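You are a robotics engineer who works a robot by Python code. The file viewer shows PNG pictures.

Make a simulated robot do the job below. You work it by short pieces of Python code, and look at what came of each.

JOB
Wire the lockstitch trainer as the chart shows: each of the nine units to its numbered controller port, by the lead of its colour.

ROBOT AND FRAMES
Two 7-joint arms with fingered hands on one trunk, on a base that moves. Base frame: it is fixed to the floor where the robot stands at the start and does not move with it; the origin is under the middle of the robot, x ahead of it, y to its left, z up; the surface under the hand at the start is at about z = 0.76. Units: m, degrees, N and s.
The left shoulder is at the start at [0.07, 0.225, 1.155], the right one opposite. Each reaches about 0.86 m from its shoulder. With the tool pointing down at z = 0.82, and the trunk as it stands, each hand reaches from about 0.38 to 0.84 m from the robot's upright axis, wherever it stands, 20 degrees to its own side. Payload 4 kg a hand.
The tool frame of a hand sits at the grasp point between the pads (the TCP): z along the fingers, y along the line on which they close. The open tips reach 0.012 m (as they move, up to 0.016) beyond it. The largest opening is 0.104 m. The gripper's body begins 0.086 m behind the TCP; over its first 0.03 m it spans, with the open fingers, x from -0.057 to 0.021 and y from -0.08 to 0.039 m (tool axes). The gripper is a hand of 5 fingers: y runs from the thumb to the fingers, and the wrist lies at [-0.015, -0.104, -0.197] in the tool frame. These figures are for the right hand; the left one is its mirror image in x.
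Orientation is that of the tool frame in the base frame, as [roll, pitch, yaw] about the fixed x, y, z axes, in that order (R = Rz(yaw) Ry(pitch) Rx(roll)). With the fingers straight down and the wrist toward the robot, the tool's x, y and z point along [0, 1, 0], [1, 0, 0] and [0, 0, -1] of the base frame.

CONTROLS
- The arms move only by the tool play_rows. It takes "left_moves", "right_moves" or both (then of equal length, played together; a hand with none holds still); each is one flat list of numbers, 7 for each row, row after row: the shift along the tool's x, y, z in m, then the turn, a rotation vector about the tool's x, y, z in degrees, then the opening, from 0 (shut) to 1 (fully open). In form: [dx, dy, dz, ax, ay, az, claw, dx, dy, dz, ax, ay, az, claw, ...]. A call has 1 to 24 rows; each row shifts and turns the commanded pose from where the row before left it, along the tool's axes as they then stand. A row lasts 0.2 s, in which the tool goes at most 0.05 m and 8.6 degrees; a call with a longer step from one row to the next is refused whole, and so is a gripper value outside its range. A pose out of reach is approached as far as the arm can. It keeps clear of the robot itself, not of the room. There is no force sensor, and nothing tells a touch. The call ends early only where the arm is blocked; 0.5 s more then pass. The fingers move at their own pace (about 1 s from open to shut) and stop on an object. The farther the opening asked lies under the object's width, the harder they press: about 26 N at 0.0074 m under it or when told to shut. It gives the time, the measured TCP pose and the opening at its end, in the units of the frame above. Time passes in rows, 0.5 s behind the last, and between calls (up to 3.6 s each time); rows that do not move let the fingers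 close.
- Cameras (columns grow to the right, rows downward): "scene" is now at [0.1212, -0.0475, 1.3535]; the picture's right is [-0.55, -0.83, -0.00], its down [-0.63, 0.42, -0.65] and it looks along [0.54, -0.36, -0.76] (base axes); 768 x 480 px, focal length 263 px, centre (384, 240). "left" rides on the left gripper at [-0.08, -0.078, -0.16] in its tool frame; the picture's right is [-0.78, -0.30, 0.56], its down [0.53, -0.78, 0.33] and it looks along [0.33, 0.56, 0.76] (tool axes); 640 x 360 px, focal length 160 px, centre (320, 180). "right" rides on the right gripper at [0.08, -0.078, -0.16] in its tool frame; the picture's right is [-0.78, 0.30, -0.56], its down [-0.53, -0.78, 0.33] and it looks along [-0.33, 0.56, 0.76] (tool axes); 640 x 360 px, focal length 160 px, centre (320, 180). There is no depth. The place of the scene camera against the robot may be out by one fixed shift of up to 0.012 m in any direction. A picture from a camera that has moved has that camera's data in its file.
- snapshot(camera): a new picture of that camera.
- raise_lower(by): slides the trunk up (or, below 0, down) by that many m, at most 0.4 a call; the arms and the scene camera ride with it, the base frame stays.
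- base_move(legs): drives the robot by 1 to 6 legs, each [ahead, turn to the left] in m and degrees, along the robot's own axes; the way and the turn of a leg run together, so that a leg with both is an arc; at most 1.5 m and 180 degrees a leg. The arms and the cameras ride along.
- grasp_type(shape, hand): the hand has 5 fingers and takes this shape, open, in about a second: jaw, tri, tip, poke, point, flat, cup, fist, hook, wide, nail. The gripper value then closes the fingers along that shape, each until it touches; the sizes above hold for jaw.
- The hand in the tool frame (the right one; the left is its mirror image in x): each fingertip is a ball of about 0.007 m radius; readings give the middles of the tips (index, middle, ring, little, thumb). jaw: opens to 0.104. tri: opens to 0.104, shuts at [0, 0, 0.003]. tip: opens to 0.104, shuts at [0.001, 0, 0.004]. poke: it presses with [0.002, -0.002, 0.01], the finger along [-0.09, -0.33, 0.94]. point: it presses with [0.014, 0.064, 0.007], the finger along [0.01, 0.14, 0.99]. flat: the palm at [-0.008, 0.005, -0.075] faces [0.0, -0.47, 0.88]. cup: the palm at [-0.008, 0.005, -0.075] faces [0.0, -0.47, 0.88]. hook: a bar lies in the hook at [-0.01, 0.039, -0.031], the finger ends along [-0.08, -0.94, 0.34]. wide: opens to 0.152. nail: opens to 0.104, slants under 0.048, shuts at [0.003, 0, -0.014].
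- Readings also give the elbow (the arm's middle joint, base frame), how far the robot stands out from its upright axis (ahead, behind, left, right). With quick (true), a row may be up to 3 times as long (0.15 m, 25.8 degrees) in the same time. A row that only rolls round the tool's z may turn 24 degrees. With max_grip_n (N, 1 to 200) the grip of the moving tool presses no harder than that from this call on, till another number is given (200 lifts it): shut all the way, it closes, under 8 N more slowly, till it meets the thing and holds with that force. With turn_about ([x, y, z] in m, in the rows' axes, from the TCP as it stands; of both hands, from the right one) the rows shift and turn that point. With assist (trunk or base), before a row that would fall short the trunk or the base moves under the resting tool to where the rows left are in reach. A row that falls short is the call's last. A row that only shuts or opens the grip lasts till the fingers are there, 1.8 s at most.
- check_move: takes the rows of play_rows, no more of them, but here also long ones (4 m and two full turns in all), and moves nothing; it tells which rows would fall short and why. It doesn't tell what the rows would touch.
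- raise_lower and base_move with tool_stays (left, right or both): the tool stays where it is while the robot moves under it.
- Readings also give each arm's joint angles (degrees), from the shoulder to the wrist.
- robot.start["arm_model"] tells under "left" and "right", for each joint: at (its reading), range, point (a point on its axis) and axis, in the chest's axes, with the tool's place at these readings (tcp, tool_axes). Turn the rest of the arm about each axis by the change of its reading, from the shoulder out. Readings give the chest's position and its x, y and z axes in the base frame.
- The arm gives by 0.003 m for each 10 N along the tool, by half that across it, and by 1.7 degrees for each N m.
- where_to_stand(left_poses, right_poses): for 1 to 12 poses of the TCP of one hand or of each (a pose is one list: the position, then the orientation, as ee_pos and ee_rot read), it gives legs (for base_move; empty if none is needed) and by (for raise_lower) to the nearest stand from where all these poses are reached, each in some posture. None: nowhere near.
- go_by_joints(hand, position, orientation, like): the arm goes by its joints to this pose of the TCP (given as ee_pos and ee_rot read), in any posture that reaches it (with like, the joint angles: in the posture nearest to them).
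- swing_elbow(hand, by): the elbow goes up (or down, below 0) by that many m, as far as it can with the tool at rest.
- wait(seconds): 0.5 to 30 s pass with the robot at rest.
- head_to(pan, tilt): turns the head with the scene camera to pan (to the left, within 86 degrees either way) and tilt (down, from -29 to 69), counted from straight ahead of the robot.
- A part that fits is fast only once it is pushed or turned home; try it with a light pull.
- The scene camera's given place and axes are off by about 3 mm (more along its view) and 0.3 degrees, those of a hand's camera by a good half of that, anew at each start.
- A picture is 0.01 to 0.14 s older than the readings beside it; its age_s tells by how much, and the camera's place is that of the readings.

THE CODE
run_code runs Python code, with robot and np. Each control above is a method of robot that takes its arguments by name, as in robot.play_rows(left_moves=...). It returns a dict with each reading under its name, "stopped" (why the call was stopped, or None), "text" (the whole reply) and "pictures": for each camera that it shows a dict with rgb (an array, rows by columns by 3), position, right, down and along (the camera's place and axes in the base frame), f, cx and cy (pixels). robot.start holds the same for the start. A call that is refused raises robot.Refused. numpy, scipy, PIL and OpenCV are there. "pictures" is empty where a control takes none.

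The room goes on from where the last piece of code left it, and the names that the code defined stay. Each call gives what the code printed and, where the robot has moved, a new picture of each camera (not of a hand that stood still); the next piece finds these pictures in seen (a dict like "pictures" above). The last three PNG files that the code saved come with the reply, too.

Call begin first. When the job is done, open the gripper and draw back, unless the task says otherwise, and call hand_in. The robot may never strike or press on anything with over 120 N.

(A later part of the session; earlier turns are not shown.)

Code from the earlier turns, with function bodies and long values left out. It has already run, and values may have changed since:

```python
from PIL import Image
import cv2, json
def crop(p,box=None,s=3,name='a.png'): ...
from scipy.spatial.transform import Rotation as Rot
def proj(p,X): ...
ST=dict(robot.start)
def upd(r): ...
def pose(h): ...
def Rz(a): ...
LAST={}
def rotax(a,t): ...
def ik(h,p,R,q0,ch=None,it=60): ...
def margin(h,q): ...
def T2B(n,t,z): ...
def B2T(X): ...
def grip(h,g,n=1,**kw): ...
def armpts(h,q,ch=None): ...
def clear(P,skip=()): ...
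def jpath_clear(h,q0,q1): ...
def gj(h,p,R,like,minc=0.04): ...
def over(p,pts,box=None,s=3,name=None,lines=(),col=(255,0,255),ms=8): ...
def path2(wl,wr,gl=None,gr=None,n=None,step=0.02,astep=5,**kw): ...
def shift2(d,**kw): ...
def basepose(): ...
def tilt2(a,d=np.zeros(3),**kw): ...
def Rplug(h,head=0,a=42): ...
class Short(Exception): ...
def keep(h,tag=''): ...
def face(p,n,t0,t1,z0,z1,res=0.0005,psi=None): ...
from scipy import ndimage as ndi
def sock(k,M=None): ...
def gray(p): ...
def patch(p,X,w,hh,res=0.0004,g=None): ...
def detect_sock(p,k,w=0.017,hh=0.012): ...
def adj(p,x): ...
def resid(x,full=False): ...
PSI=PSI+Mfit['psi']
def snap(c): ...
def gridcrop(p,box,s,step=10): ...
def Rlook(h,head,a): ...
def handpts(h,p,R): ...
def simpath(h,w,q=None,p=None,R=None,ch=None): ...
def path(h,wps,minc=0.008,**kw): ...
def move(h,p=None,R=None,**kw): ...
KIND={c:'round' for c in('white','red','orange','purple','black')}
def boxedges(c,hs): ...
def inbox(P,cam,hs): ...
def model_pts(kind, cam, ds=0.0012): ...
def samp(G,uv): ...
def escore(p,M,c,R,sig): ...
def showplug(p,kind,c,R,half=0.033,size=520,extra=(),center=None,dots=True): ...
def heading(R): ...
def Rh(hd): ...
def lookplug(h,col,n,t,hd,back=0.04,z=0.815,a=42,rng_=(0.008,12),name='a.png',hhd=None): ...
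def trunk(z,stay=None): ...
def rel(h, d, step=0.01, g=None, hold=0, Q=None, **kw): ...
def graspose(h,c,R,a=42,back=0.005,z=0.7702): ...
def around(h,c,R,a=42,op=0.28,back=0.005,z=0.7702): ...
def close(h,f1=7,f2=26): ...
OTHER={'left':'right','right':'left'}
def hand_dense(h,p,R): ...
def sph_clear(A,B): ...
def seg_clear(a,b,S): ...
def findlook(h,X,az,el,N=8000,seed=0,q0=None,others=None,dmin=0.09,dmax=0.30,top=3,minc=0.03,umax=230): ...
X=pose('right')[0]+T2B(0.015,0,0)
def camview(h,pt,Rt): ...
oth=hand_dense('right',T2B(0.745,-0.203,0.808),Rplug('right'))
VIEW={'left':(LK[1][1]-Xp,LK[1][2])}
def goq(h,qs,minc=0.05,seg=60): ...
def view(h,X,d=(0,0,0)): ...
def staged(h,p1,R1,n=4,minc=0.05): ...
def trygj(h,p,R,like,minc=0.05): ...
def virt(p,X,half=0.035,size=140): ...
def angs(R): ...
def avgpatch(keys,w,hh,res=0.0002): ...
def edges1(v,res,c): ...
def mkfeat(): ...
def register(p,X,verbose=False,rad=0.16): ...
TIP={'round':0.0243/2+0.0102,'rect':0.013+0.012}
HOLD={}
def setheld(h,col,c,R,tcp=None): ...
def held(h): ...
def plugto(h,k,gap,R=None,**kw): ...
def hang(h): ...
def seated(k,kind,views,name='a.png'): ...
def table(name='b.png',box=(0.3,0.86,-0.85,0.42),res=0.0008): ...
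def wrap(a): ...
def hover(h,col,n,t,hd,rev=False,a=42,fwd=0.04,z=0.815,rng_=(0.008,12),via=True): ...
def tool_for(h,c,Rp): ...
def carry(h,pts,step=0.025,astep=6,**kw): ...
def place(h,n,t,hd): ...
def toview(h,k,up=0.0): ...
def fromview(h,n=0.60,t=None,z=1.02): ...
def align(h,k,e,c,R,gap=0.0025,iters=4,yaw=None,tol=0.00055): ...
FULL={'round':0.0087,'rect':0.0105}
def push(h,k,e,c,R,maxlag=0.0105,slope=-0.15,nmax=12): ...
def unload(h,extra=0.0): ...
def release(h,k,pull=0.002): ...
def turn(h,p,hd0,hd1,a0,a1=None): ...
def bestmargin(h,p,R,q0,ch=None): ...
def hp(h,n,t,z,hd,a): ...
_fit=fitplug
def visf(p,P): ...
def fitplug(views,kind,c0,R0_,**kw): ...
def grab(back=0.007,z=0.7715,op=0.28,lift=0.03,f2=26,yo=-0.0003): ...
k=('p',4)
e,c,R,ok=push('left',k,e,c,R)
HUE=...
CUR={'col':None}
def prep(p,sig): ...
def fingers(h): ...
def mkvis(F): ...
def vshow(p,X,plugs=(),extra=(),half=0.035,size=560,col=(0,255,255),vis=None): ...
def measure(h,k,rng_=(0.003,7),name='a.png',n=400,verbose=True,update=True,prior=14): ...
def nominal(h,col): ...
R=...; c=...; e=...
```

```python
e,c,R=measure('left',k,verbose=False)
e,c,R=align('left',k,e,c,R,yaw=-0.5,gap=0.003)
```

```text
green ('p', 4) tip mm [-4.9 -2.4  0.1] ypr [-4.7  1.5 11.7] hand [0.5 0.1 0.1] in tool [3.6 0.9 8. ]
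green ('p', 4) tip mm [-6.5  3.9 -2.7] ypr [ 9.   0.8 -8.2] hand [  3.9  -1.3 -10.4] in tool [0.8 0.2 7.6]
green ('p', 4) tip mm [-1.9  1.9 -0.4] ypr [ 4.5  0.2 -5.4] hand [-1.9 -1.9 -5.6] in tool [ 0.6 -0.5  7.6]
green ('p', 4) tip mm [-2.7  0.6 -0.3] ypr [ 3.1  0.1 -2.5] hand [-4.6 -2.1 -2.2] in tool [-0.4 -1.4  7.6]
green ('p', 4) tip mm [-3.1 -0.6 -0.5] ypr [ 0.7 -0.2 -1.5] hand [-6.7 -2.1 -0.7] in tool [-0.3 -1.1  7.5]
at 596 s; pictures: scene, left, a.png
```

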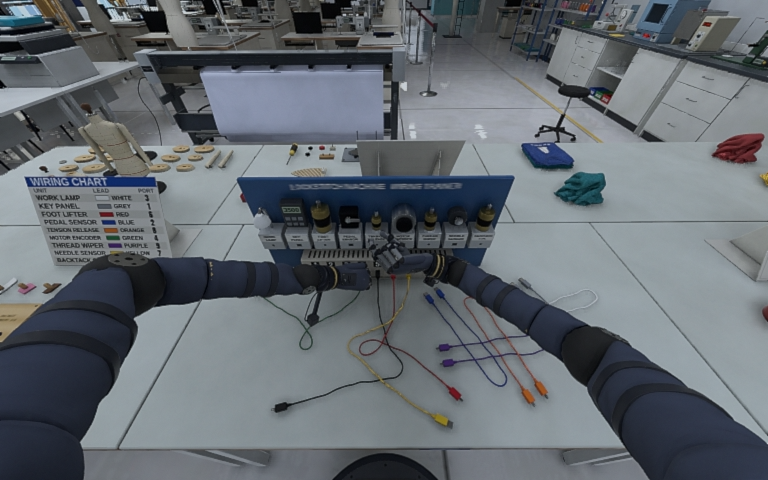

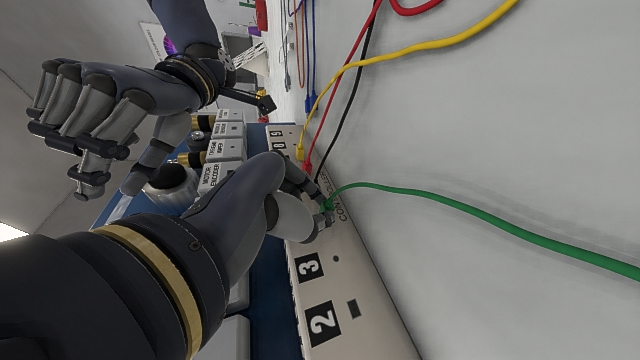

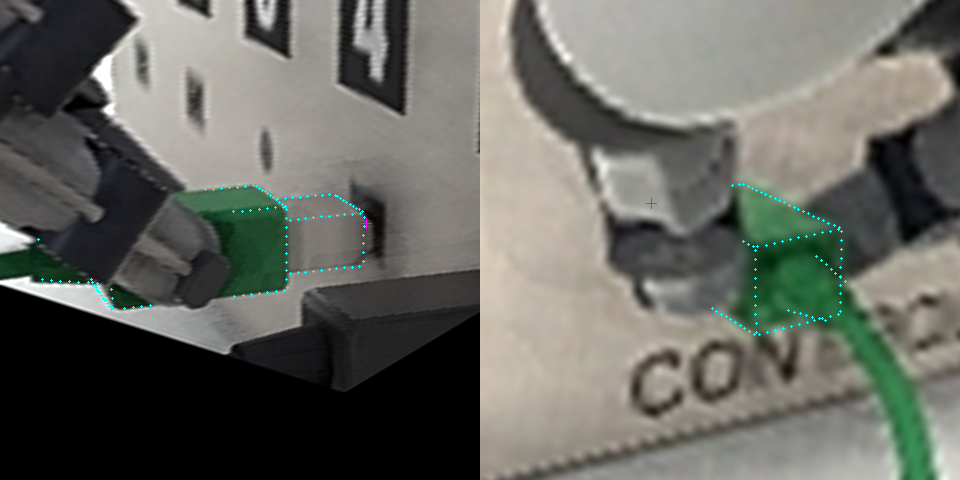

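```python
print(ST['left_fingertips'][0],ST['left_fingertips'][4])
e,c,R=measure('left',k,verbose=False)
e,c,R,ok=push('left',k,e,c,R);print(ok)
```

```text
[-0.0009, 0.0118, 0.0041] [-0.0015, -0.0109, 0.0023]
green ('p', 4) tip mm [-3.2 -0.1 -0.6] ypr [ 1.5  0.2 -0.9] hand [-6.7 -2.1 -0.7] in tool [-0.3 -1.3  7.5]
green ('p', 4) tip mm [-0.2  0.3 -0.6] ypr [ 1.3  1.9 -1.1] hand [-7.  -1.9 -0.6] in tool [ 0.8 -0.2  8.1]
    cmd 2.3 lag 2.5
green ('p', 4) tip mm [-0.2 -0.3 -0.6] ypr [ 1.2  2.2 -1.1] hand [-6.9 -1.9 -0.6] in tool [ 0.6 -0.   7.9]
    cmd 4.3 lag 4.5
no progress
False
at 598 s; pictures: scene, left, a.png, b.png
```

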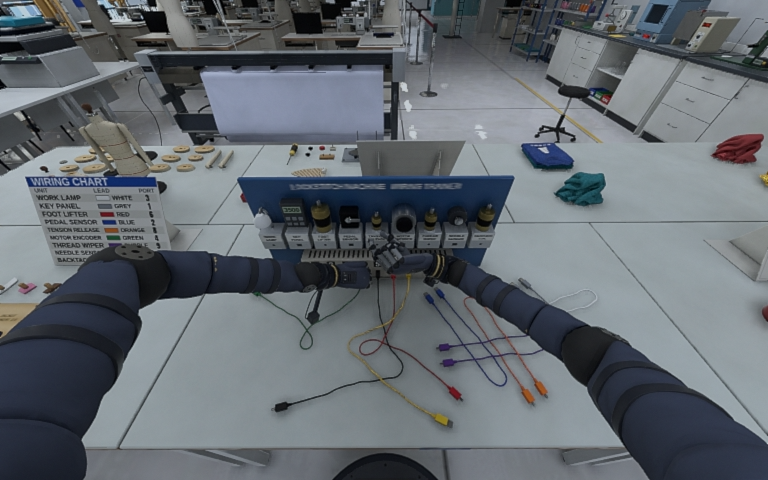

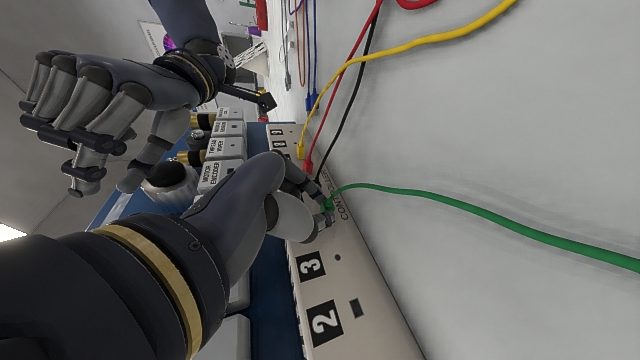

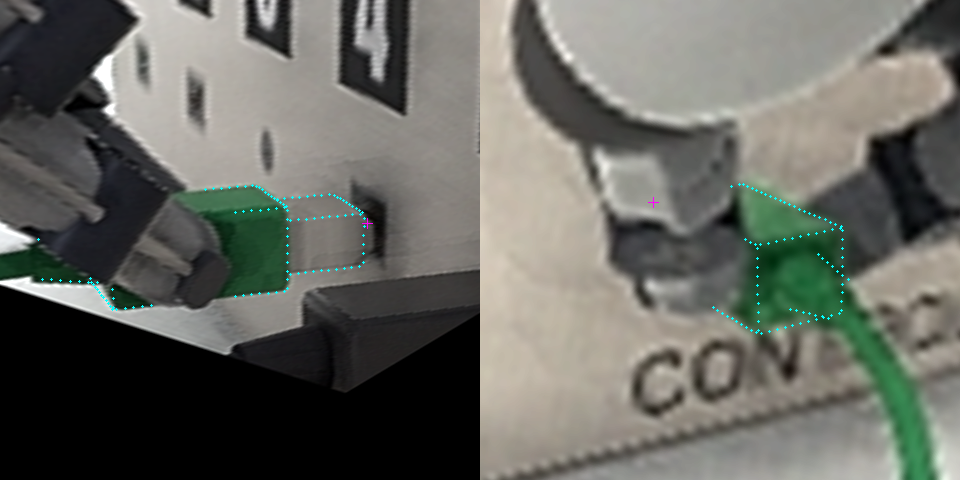

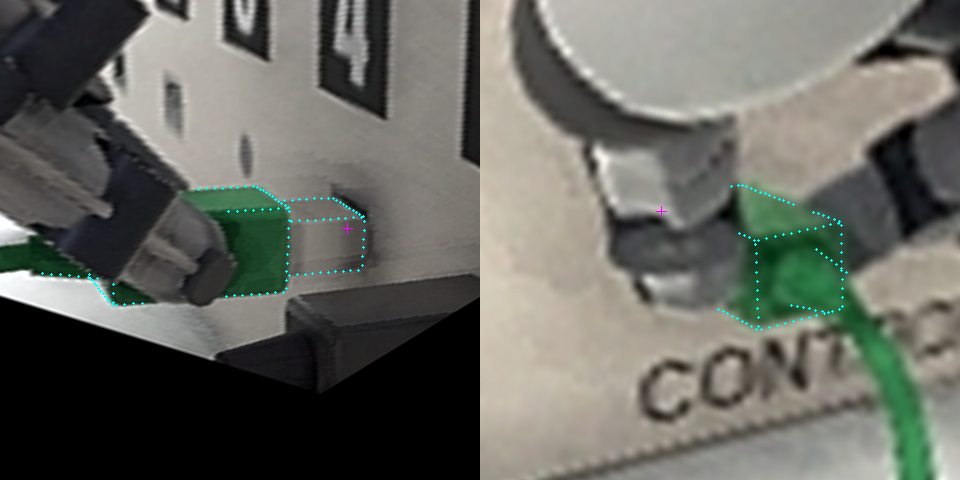

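```python
rel('left',T2B(-0.006,0,0.0008),step=0.003)
e,c,R=measure('left',k,verbose=False)
for i in range(3):
    if np.hypot(e[1],e[2]-0.0002)<0.0004: break
    rel('left',T2B(0,-0.8*e[1],-0.8*(e[2]-0.0002)));e,c,R=measure('left',k,verbose=False)
e,c,R,ok=push('left',k,e,c,R);print(ok)
```

```text
green ('p', 4) tip mm [-0.8 -3.7  0.5] ypr [-5.1  3.2  6.8] hand [-7.3 -1.9 -0.8] in tool [2.9 0.3 9.3]
green ('p', 4) tip mm [-1.  -1.7  1.4] ypr [-7.5  1.5  7.5] hand [-7.4 -1.9 -0.8] in tool [3.  0.  7.9]
green ('p', 4) tip mm [-1.7  2.   0.1] ypr [-3.   0.   1.1] hand [-7.3 -1.9 -0.6] in tool [0.3 0.4 8.9]
green ('p', 4) tip mm [-1.8  1.4 -0.6] ypr [-1.   0.5 -1.7] hand [-7.3 -1.9 -0.6] in tool [ 0.1 -0.1  8.7]
green ('p', 4) tip mm [ 1.5  1.6 -0.7] ypr [ 0.8  0.3 -2. ] hand [-7.3 -1.9 -0.6] in tool [ 0.  -0.3  7.6]
    cmd 3.0 lag 1.5
green ('p', 4) tip mm [ 2.4  2.7 -0.8] ypr [ 3.3  1.8 -1.6] hand [-7.2 -1.7 -0.7] in tool [-1.2 -0.3  8.5]
    cmd 5.0 lag 2.6
green ('p', 4) tip mm [ 5.5  3.  -0.9] ypr [ 4.2  1.6 -2.5] hand [-7.2 -1.7 -0.7] in tool [-0.7 -1.5  9. ]
    cmd 8.0 lag 2.5
green ('p', 4) tip mm [ 6.6  2.5 -0.9] ypr [ 4.4  0.6 -2.2] hand [-7.2 -1.7 -0.7] in tool [-0.4 -0.5  7.9]
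    cmd 11.0 lag 4.4
green ('p', 4) tip mm [ 6.9  2.9 -0.9] ypr [ 6.4  1.  -1.7] hand [-7.1 -1.6 -0.6] in tool [-1.  -1.6  6.8]
    cmd 14.0 lag 7.1
green ('p', 4) tip mm [10.9  3.3 -0.6] ypr [ 6.3  0.  -0.9] hand [-7.1 -1.6 -0.7] in tool [-0.3  0.2  8.6]
    cmd 17.0 lag 6.1
green ('p', 4) tip mm [12.4  3.4 -0.7] ypr [6.4 1.2 0.1] hand [-7.3 -1.7 -0.7] in tool [-0.6 -1.4  7.8]
    cmd 20.0 lag 7.6
True
at 608 s; pictures: scene, left, a.png, b.png
```

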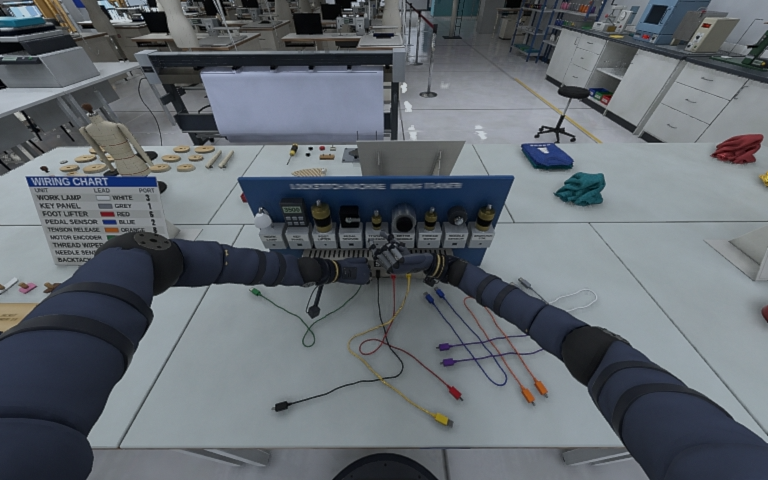

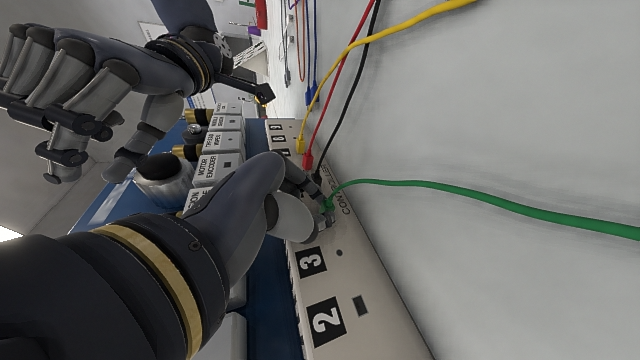

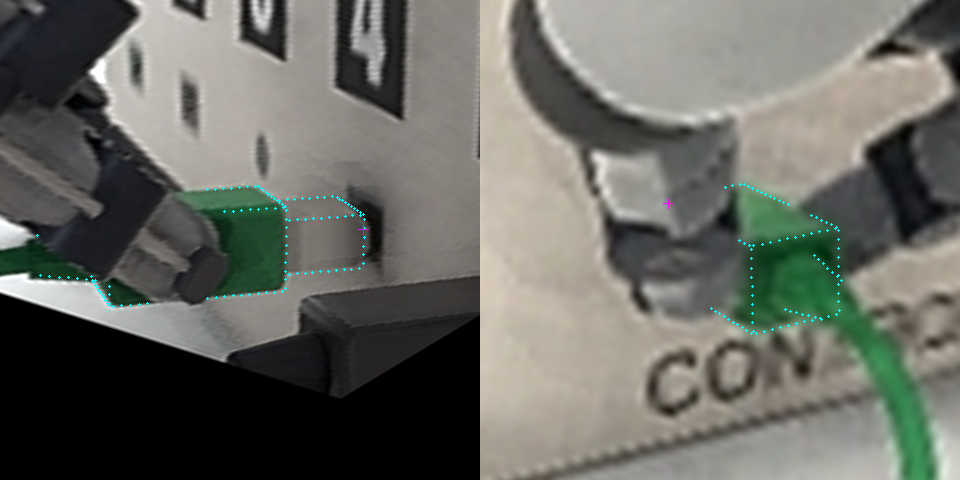

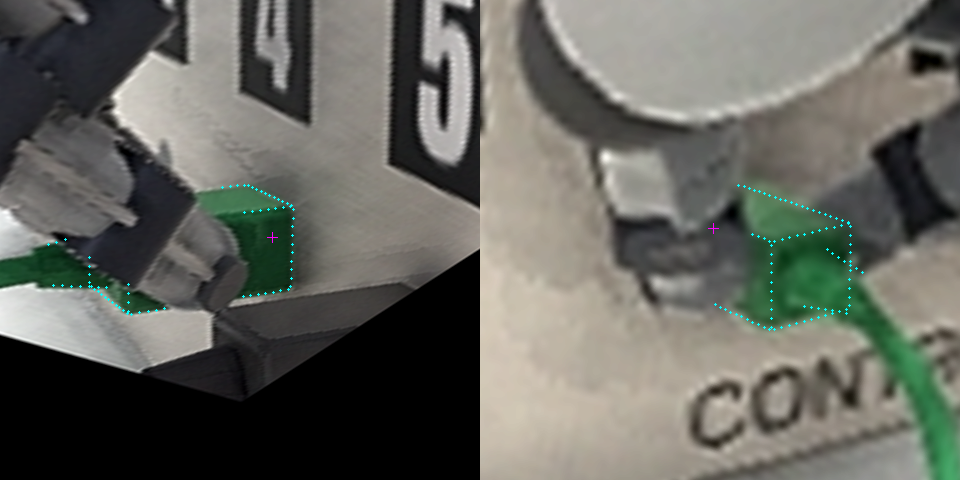

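```python
rel('left',T2B(0,0.0008,0))
release('left',k)
move('left',T2B(0.62,0.1,0.95),Rplug('left',-10,42))
def viewpose(h,X,el):
    # the side view swung upward about the n axis through X
    sg=1 if h=='left' else -1;Q=rotax(T2B(1,0,0),np.radians(sg*(el-12)))
    return X+Q@VIEW[h][0],Q@VIEW[h][1]
X=sock(('p',4))+T2B(-0.013,0,0);oth=hand_dense('left',sock(('p',4))+T2B(-0.036,0,0.005),Rplug('left'))
for el in(12,20,30,40,48):
    p,R=viewpose('right',X,el);H=hand_dense('right',p,R);q,e=ik('right',p,R,ST['right_joint angles'])
    print(el,B2T(p-X),B2T(camview('right',p,R)['position']-X),sph_clear(H,oth).round(3),round(min(clear(H).values()),3),np.round(q),round(e,4))
```

```text
green ('p', 4) tip mm [12.4  3.8 -0.7] ypr [6.2 1.7 1.2] hand [-7.  -1.7 -0.7] in tool [ 1.  -1.5  8.4]
('p', 4) seated: gap mm -0.5 [0.1 0.1] [ 1.   0.6 -2.2]
UNSAFE left [ 166.   93. -145.  142. -162.   -2.  170.] e 0.5800 m 2 {'trainer': 0.067}
Traceback (most recent call last):
  File "code90", line 4, in <module>
    move('left',T2B(0.62,0.1,0.95),Rplug('left',-10,42))
    ~~~~^^^^^^^^^^^^^^^^^^^^^^^^^^^^^^^^^^^^^^^^^^^^^^^^
  File "code31", line 31, in move
    def move(h,p=None,R=None,**kw): return path(h,[(p,R)],**kw)
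                                           ~~~~^^^^^^^^^^^^^^^^
  File "code31", line 29, in path
    print('UNSAFE',h,np.round(q),'e %.4f m %.0f'%(e,m),{k:round(float(v),3) for k,v in res.items() if v<0.1});raise Short()
                                                                                                              ^^^^^^^^^^^^^
Short
at 613 s; pictures: scene, left, c.png
```

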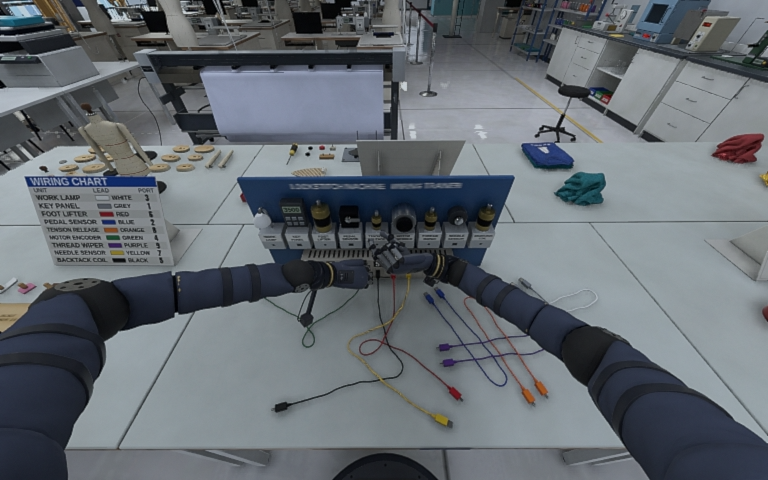

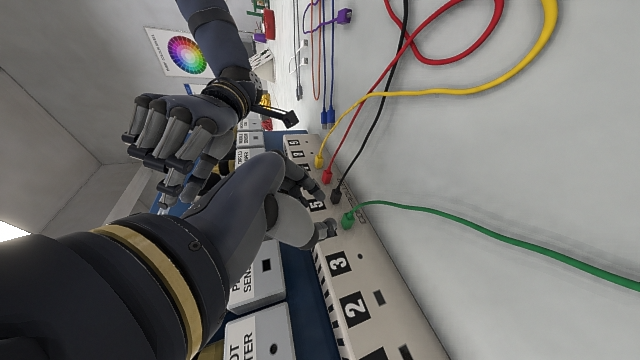

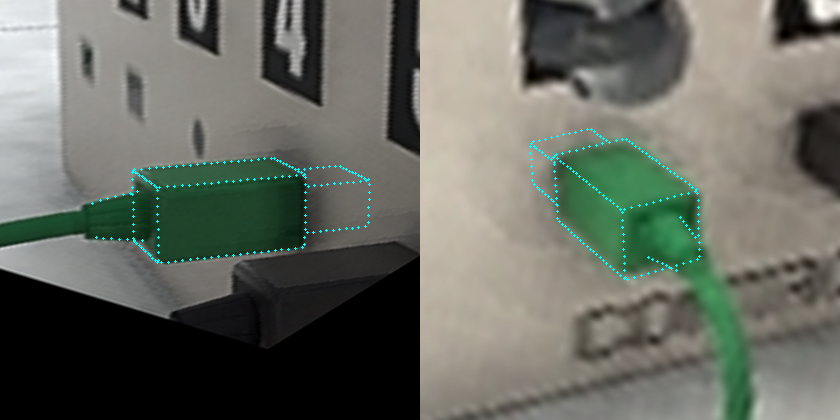

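```python
print(ST['left_joint angles'],ST['left_elbow'],ST['chest position'])
rel('left',T2B(-0.05,0.02,0.05),step=0.02)
upd(robot.swing_elbow(hand='left',by=-0.15));print(ST['left_joint angles'],ST['left_elbow'])
def viewpose(h,X,el):
    sg=1 if h=='left' else -1;Q=rotax(T2B(1,0,0),np.radians(sg*(el-12)))
    return X+Q@VIEW[h][0],Q@VIEW[h][1]
X=sock(('p',4))+T2B(-0.013,0,0);oth=hand_dense('left',sock(('p',4))+T2B(-0.036,0,0.005),Rplug('left'))
for el in(12,20,30,40,48):
    p,R=viewpose('right',X,el);H=hand_dense('right',p,R);q,e=ik('right',p,R,ST['right_joint angles'])
    print(el,B2T(p-X),B2T(camview('right',p,R)['position']-X),sph_clear(H,oth).round(3),round(min(clear(H).values()),3),np.round(q),round(e,4))
```

```text
[65.6, 37.8, -100.5, 87.8, -118.9, 9.4, 132.2] [0.5038, 0.0432, 1.1443] [0.0523, -0.2106, 1.2585]
[20.4, 31.2, -33.6, 105.4, -123.7, 50.8, 100.9] [0.3736, 0.0726, 0.996]
12 [-0.0443 -0.0548  0.1845] [-0.0642 -0.1889  0.0443] 0.036 0.015 [ 44.  21. -66.  54.  -4.  68. -49.] 0.0
20 [-0.0443 -0.0286  0.1904] [-0.0642 -0.1809  0.0702] 0.031 0.018 [ 48.  23. -70.  61.  -7.  57. -46.] 0.0
30 [-0.0443  0.0049  0.1924] [-0.0642 -0.166   0.1005] 0.024 0.024 [ 54.  23. -76.  68. -12.  45. -39.] 0.0
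40 [-0.0443  0.0382  0.1886] [-0.0642 -0.146   0.1278] 0.003 0.024 [ 61.  22. -85.  71. -18.  36. -30.] 0.0
48 [-0.0443  0.0641  0.1815] [-0.0642 -0.1268  0.1469] -0.009 0.024 [ 68.  18. -93.  71. -21.  30. -22.] 0.0
at 616 s; pictures: scene, left
```

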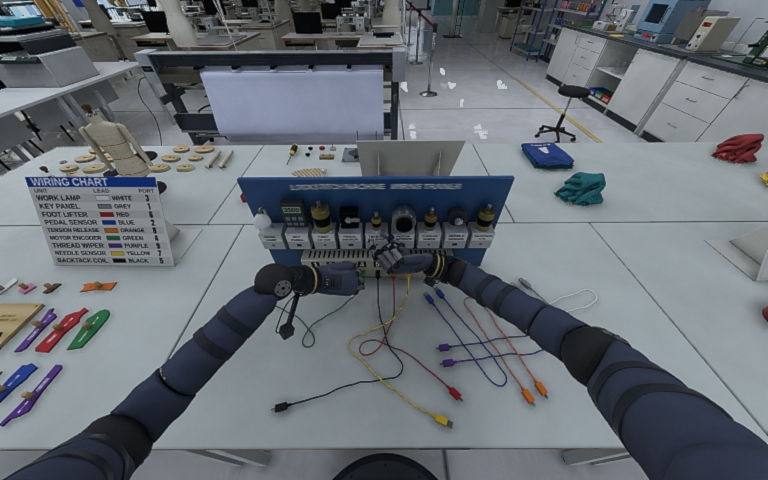

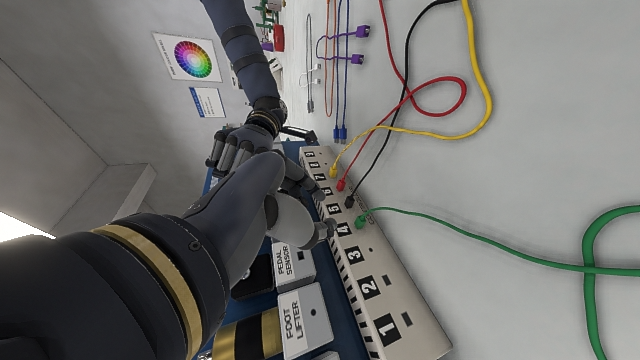

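```python
move('left',T2B(0.60,0.30,1.05),Rplug('left',-25,50))
fromview('right',t=-0.58,z=1.05)
ps=table('c.png')
```

```text
at 623 s; pictures: scene, right, left, c.png
```

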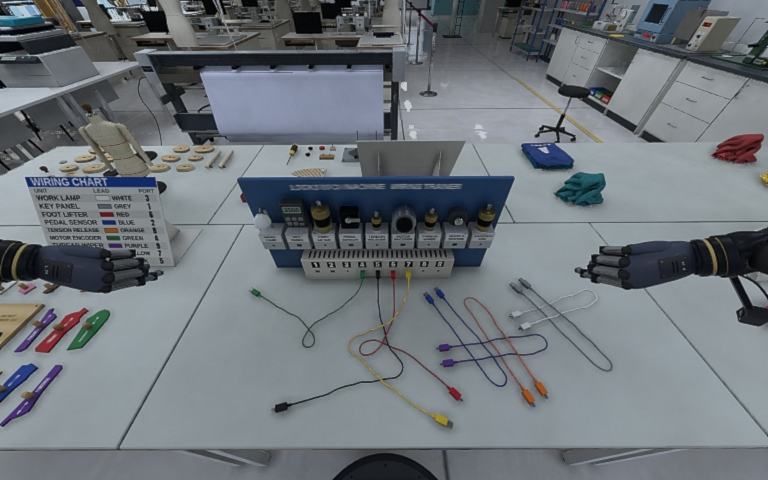

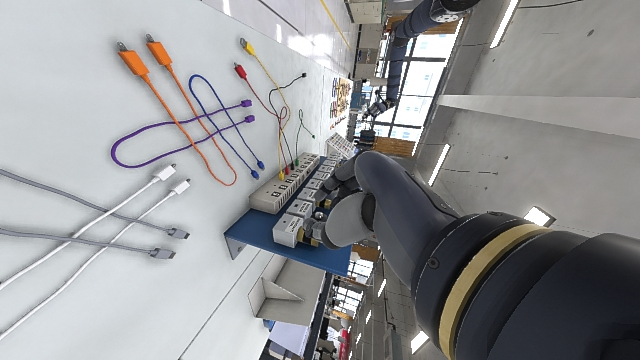

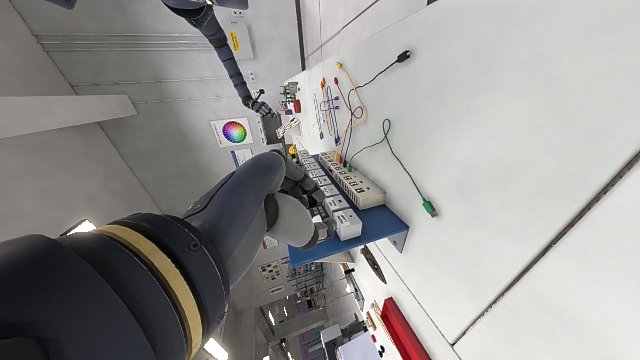

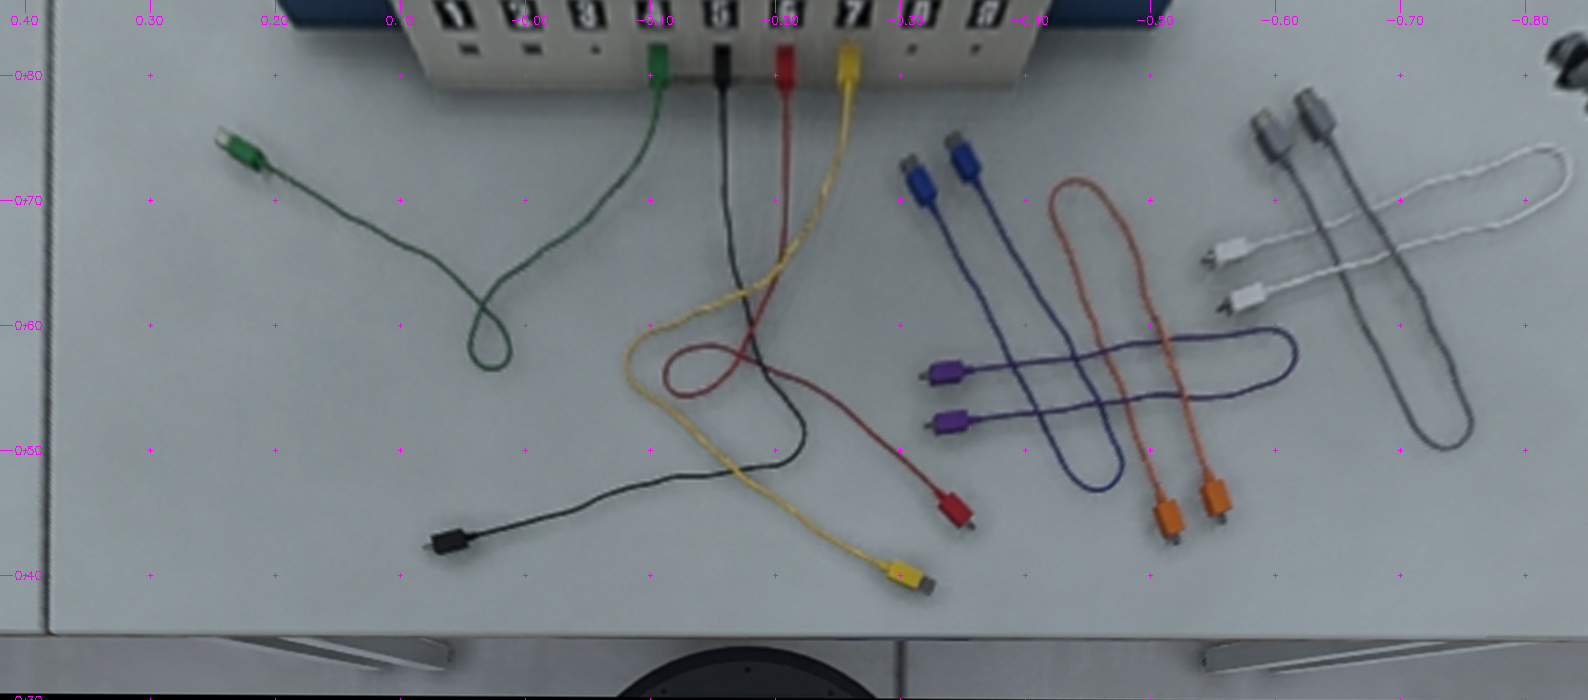

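```python
_hover=hover
def hover(h,col,*a,**kw):
    CUR['col']=col;return _hover(h,col,*a,**kw)
trunk(1.22,stay='both')
move('right',T2B(0.68,-0.36,0.92),Rplug('right',22,42))
hover('right','blue',0.707,-0.313,24,fwd=0.0)
grab(op=0.25)
carry('right',[(0.70,-0.32,0.90,15),(0.71,-0.30,1.0,5)])
p=snap('scene');crop(p,(330,230,630,430),4,'b.png')
```

```text
blue at [ 0.7081 -0.3135  0.7664] heading 30.0 q [51.5, 45.5, -76.5, 82.9, -63.9, 35.9, 56.8]
around err mm [ 2.2 -0.1  0.8]
closed 0.0121 0.009 [0.0006, 0.0095, 0.0041] [-0.0006, -0.0136, 0.0023]
at 638 s; pictures: scene, right, a.png, b.png
```

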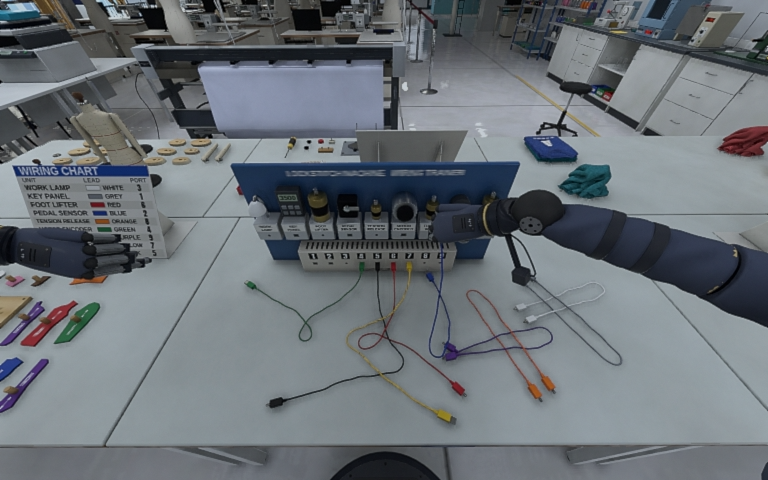

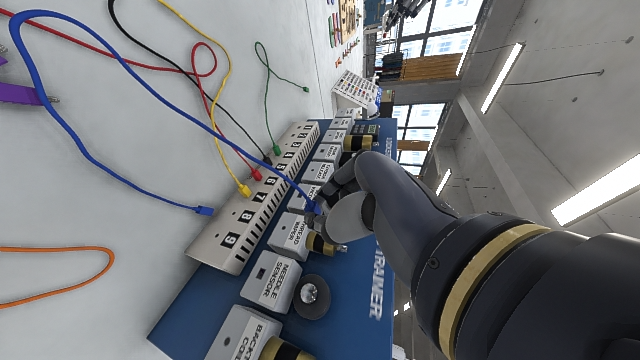

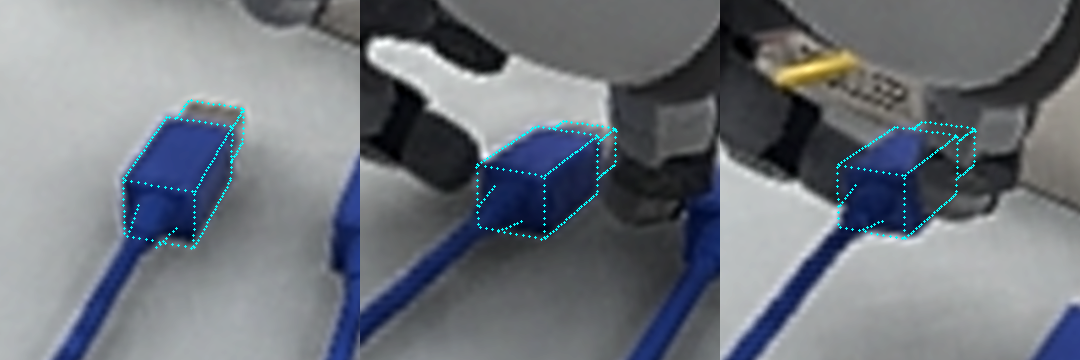

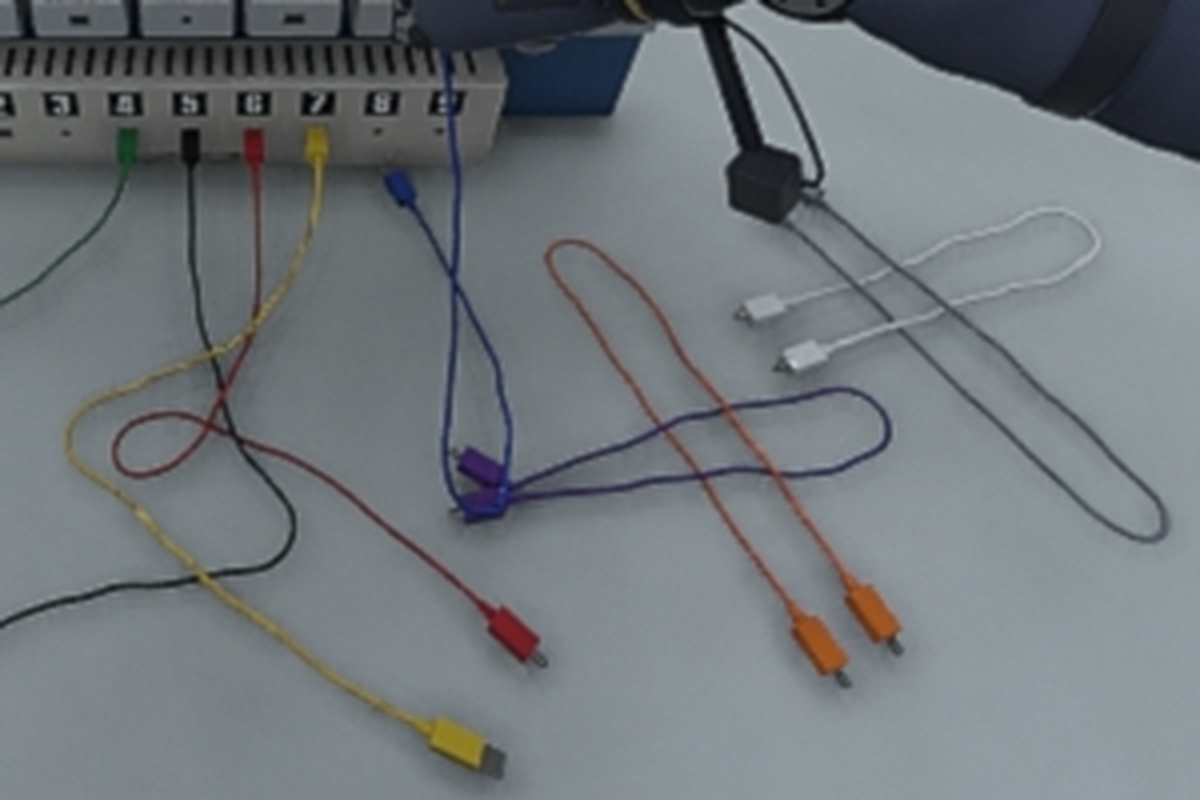

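```python
def viewpose(h,X,el,dist=0.0):
    sg=1 if h=='left' else -1;Q=rotax(T2B(1,0,0),np.radians(sg*(el-12)))
    p,R=X+Q@VIEW[h][0],Q@VIEW[h][1];v=camview(h,p,R)['position']-X
    return p+dist*v/np.linalg.norm(v),R
VS={}
def setview(h,k,which):
    el,dist=VS[which];p,R=viewpose(h,sock(k)+T2B(-0.013,0,0),el,dist);o=OTHER[h]
    oc=sph_clear(hand_dense(h,p,R),hand_dense(o,*pose(o)))
    if oc<0.012: print('view too close',oc);raise Short()
    move(h,p,R);VS['at']=which
def toview(h,k,lo=14):
    VS['lo']=(lo,0.0 if lo<20 else 0.01);VS['hi']=(44,0.045);sg=1 if h=='left' else -1
    p,R=viewpose(h,sock(k)+T2B(-0.013,0,0),*VS['hi'])
    move(h,p+T2B(-0.04,sg*0.12,0.02),R);setview(h,k,'hi')
def measure(h,k,rng_=(0.003,7),name='a.png',n=400,verbose=False,update=True,prior=14,both=False):
    o=OTHER[h];col=HOLD[h][0];kind=KIND[col];S_=sock(k);CUR['col']=col
    V=[register(snap(o),S_,verbose)]
    if both:
        setview(o,k,'lo' if VS['at']=='hi' else 'hi');V.append(register(snap(o),S_,verbose))
    V.append(register(snap(h),S_,verbose));c0,Rp=held(h);vis=mkvis(fingers(h))
    c,R=_fit([virt(p,c0,0.035,100) for p in V[:-1]]+[virt(V[-1],c0,0.035,70)],kind,c0,Rp,free=range(6),rng_=rng_,n=n,prior=prior,vis=vis)
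    if update: setheld(h,col,c,R)
    tip=c+R[:,0]*TIP[kind];e=B2T(tip-S_);pt,Rt=pose(h)
    print(col,k,'tip',np.round(e*1000,1),'ypr',angs(R),'hand',hang(h),'tool',np.round(Rt.T@(c-pt)*1000,1),'j6',ST[h+'_joint angles'][5])
    LAST['m']=(V,c,R)
    if name: Image.fromarray(np.hstack([vshow(p,c+R[:,0]*0.008,[(kind,c,R)],[S_],vis=vis,size=440) for p in V])).save(name)
    return e,c,R
def elbow(h,j6=35):
    if abs(ST[h+'_joint angles'][5])<j6:
        upd(robot.swing_elbow(hand=h,by=-0.08));print('elbow',h,ST[h+'_joint angles'],ST[h+'_elbow'][2])
k=('p',2)
carry('right',[(0.69,-0.15,1.0,0),(0.69,-0.02,0.95,0),(0.71,-0.011,0.83,0)])
elbow('right')
plugto('right',k,0.008,step=0.015,minc=0.002)
toview('left',k)
e,c,R=measure('right',k,name='c.png',both=True)
```

```text
blue ('p', 2) tip [-11.1  -2.4  -2.1] ypr [-2.2 -0.2  0.2] hand [-0.2  0.2 -0.1] tool [ 0.  -0.9  6.8] j6 30.3
at 650 s; pictures: scene, right, left, c.png
```

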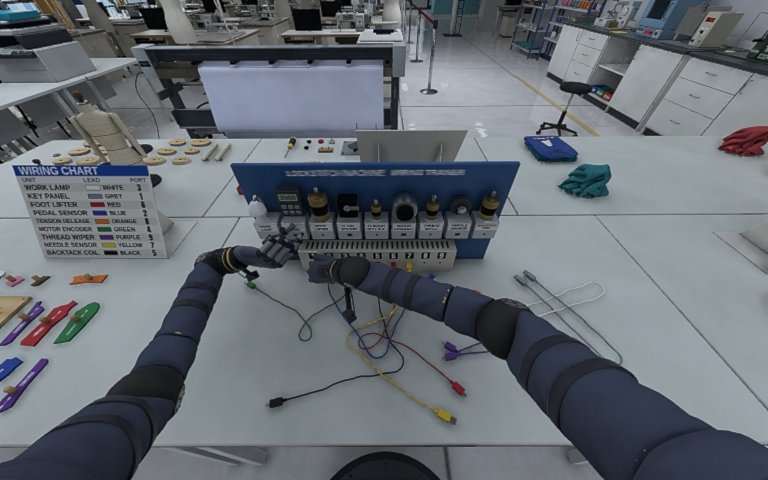

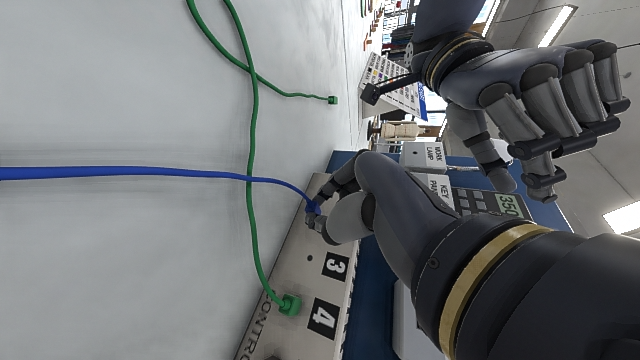

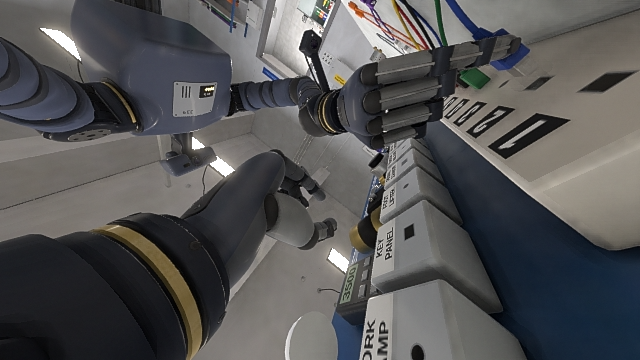

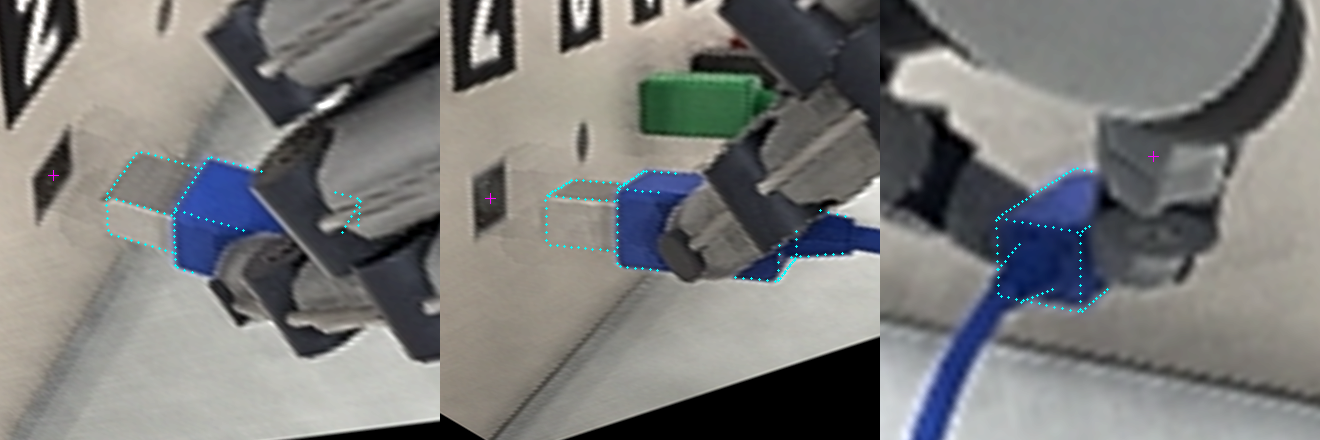

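```python
_fingers=fingers
def fingers(h):
    pt,Rt=pose(h);sx=1 if h=='right' else -1;S_=list(_fingers(h))
    for x,zz in((-0.011,-0.032),(-0.027,-0.038)):
        for y,z in((0.036,zz-0.01),(0.028,zz),(0.014,zz-0.004)): S_.append(np.r_[pt+Rt@[sx*x,y,z],0.0095])
    return np.array(S_)
def align(h,k,e,c,R,gap=0.0025,iters=5,yaw=None,tol=0.0005):
    kind=KIND[HOLD[h][0]];yaw=(0.5 if h=='right' else -0.5) if yaw is None else yaw
    if kind=='round': tol=0.0007
    for i in range(iters):
        A=angs(R)-[yaw,0,0]
        if kind=='round' and abs(A[2])<15: A[2]=0
        if i>0 and max(abs(e[1]),abs(e[2]))<tol and np.abs(A).max()<2.8 and abs(e[0]+gap)<0.0015: break
        gain=0.85 if i==0 else 0.6
        if i>0 and np.abs(A).max()<2.0: gain=0
        Q=Rz(PSI)@Rot.from_euler('ZYX',np.clip(-gain*A,-8,8),degrees=True).as_matrix()@Rz(-PSI)
        tip=c+R[:,0]*TIP[kind];pt=pose(h)[0];g2=1.0 if i==0 else 0.75
        d=(tip+Q@(pt-tip)-pt)+T2B(-gap-e[0],-g2*e[1],-g2*e[2])
        rel(h,d,step=0.003,Q=Q)
        e,c,R=measure(h,k,name='a.png',both=True)
    return e,c,R
def push(h,k,e,c,R,maxlag=0.0115,slope=-0.15,nmax=13):
    kind=KIND[HOLD[h][0]];cmd=e[0];home=0
    if VS['at']!='lo': setview(OTHER[h],k,'lo')
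    for i in range(nmax):
        lag=cmd-e[0]
        if i==0: st=0.0025-cmd;lat=-0.6*e[1:]
        elif e[0]<0.0012: st=0.0015;lat=np.zeros(2)
        else: st=0.003;lat=-0.5*B2T(c-R[:,0]*0.008-sock(k))[1:]
        if e[0]>FULL[kind]:
            home+=1
            if lag>0.0065 and home>=2: break
            lat=lat*0.5
        if lag>maxlag or (e[0]<0.0008 and lag>0.003): print('no progress');break
        lat=np.clip(lat,-0.001,0.001)
        rel(h,T2B(st,lat[0],lat[1]+(slope*st if e[0]>0.001 else 0)),step=0.0015);cmd+=st
        import io,contextlib
        with contextlib.redirect_stdout(io.StringIO()): e,c,R=measure(h,k,name='b.png',n=200,rng_=(0.0025,4))
        print('  cmd %.1f depth %.1f'%(cmd*1000,e[0]*1000),'rear',np.round(B2T(c-R[:,0]*0.008-sock(k))[1:]*1000,1),angs(R))
    LAST['lag']=cmd-e[0]
    return e,c,R,e[0]>FULL[kind]
def insert(h,k,e,c,R):
    e,c,R=align(h,k,e,c,R)
    if max(abs(e[1]),abs(e[2]))>0.0012 or np.abs(angs(R)[:2]).max()>5: print('not aligned');return e,c,R,False
    e,c,R,ok=push(h,k,e,c,R);print('home' if ok else 'NOT home')
    if ok: release(h,k)
    return e,c,R,ok
e,c,R,ok=insert('right',k,e,c,R)
```

```text
blue ('p', 2) tip [-1.9  1.2  0. ] ypr [ 3.2 -0.6  0.7] hand [ 1.7  0.1 -0.1] tool [-1.2 -1.5  7.4] j6 27.9
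blue ('p', 2) tip [-3.  -2.4  0.2] ypr [-1.8  0.7  0.3] hand [ 0.3  0.5 -0.7] tool [-0.3 -1.6  7.4] j6 29.8
blue ('p', 2) tip [-1.9 -0.7 -0.1] ypr [-2.2  0.5 -0.5] hand [ 1.8 -0.  -0.7] tool [-0.2 -2.5  8.9] j6 28.4
blue ('p', 2) tip [-2.1 -0.3 -0.2] ypr [-0.5  0.3 -0.1] hand [ 3.1 -0.  -0.2] tool [-0.8 -2.9  7.6] j6 26.9
  cmd 2.5 depth 1.3 rear [-0.7  1.1] [-1.2  2.2 -1.3]
  cmd 5.5 depth 2.2 rear [-0.7 -1.1] [-1.6 -0.6 -1.4]
  cmd 8.5 depth 3.7 rear [ 1.  -0.7] [-3.  -0.3 -0.8]
  cmd 11.5 depth 6.6 rear [0.8 0.4] [-3.3  1.6 -0.2]
  cmd 14.5 depth 7.3 rear [ 1.2 -0.5] [-4.5  0.3  0.3]
  cmd 17.5 depth 11.0 rear [ 0.4 -0.5] [-4.3 -0.6 -0.3]
  cmd 20.5 depth 12.3 rear [ 0.4 -0.2] [-4.1  0.1 -0.8]
home
blue ('p', 2) tip [12.2 -1.9 -0.4] ypr [-3.1  1.  -1.7] hand [ 3.3 -0.1 -0.1] tool [-0.4 -2.9  6.8] j6 24.3
('p', 2) seated: gap mm -0.6 [-0.1 -0. ] [1.1 0.2 0.7]
at 670 s; pictures: scene, right, left, a.png, b.png, c.png
```

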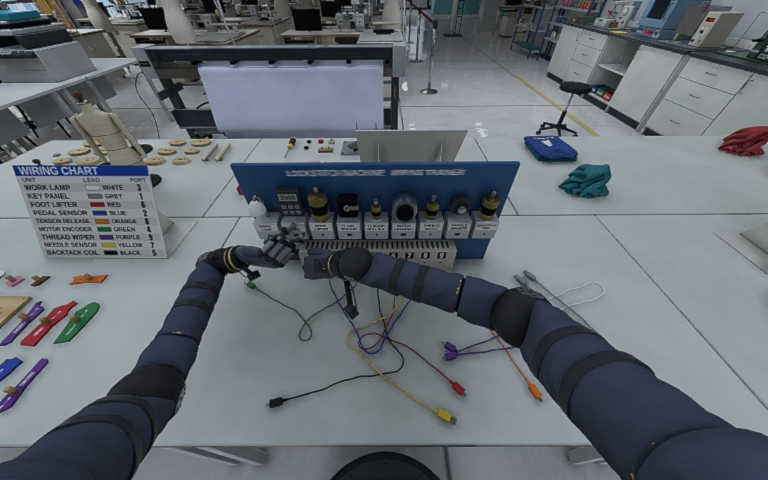

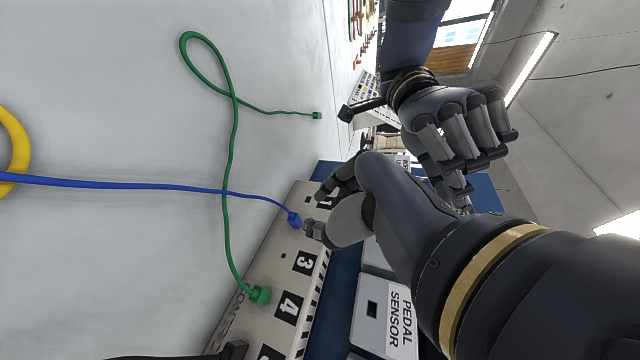

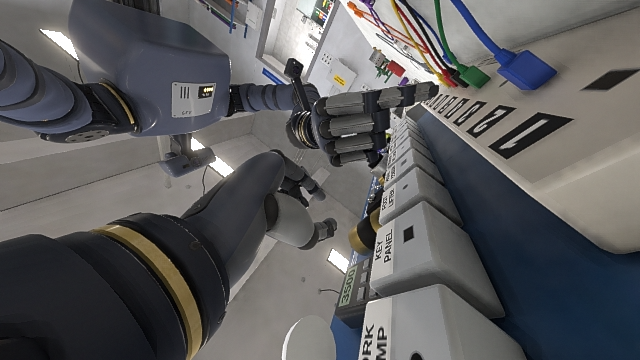

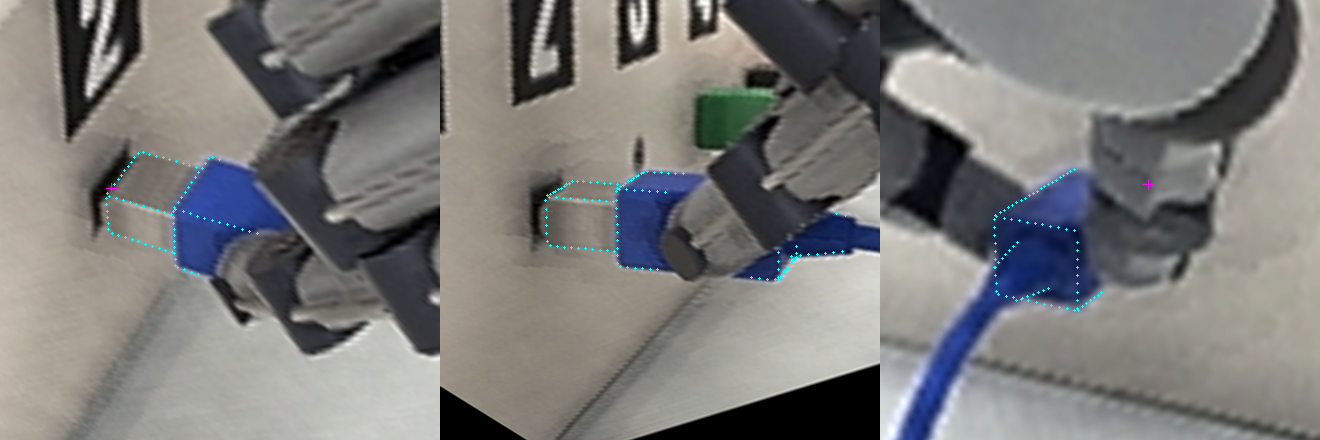

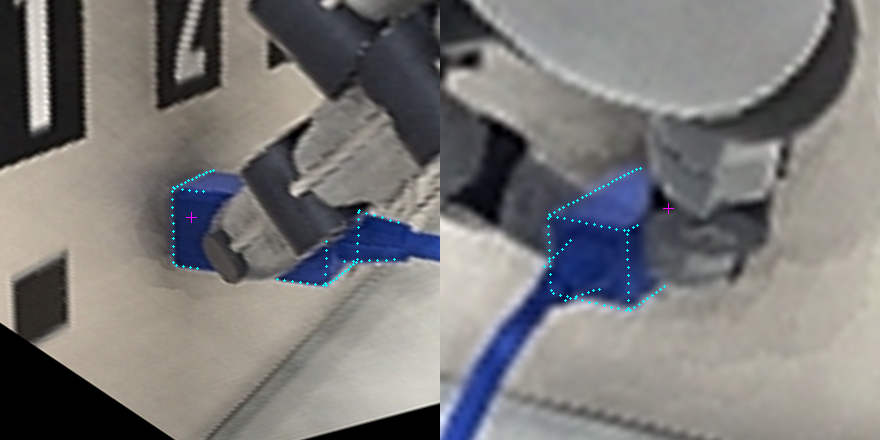

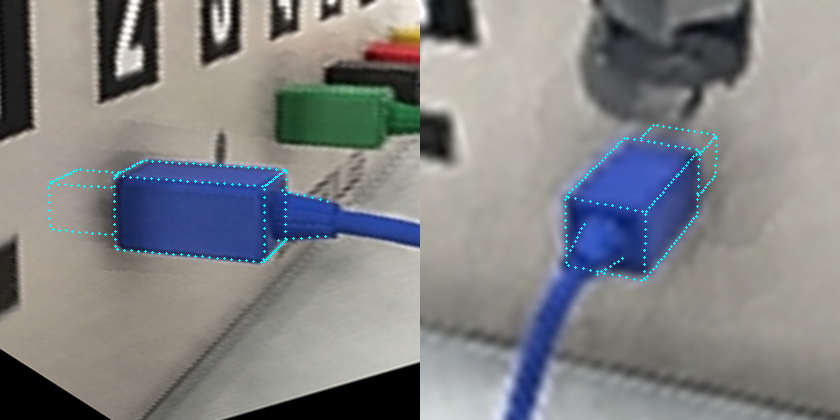

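```python
move('right',T2B(0.64,-0.1,0.95))
fromview('left',t=0.38,z=1.05,n=0.56)
path('right',[hp('right',0.64,-0.45,0.98,15,42),hp('right',0.72,-0.6,0.9,28,42)])
trunk(1.2,stay='both')
hover('right','grey',0.745,-0.594,30,fwd=0.01,via=False)
```

```text
UNSAFE right [ 63.  34. -58.   7. -59.  92.   7.] e 0.0059 m 5 {'table': 0.071, 'trainer': 0.084, 'panel': 0.097}
Traceback (most recent call last):
  File "code93", line 4, in hover
    CUR['col']=col;return _hover(h,col,*a,**kw)
                          ~~~~~~^^^^^^^^^^^^^^^
  File "code64", line 7, in hover
    else: move(h,p,R,g=0.28)
          ~~~~^^^^^^^^^^^^^^
  File "code31", line 31, in move
    def move(h,p=None,R=None,**kw): return path(h,[(p,R)],**kw)
                                           ~~~~^^^^^^^^^^^^^^^^
  File "code31", line 29, in path
    print('UNSAFE',h,np.round(q),'e %.4f m %.0f'%(e,m),{k:round(float(v),3) for k,v in res.items() if v<0.1});raise Short()
                                                                                                              ^^^^^^^^^^^^^
Short
at 681 s; pictures: scene, right, left
```

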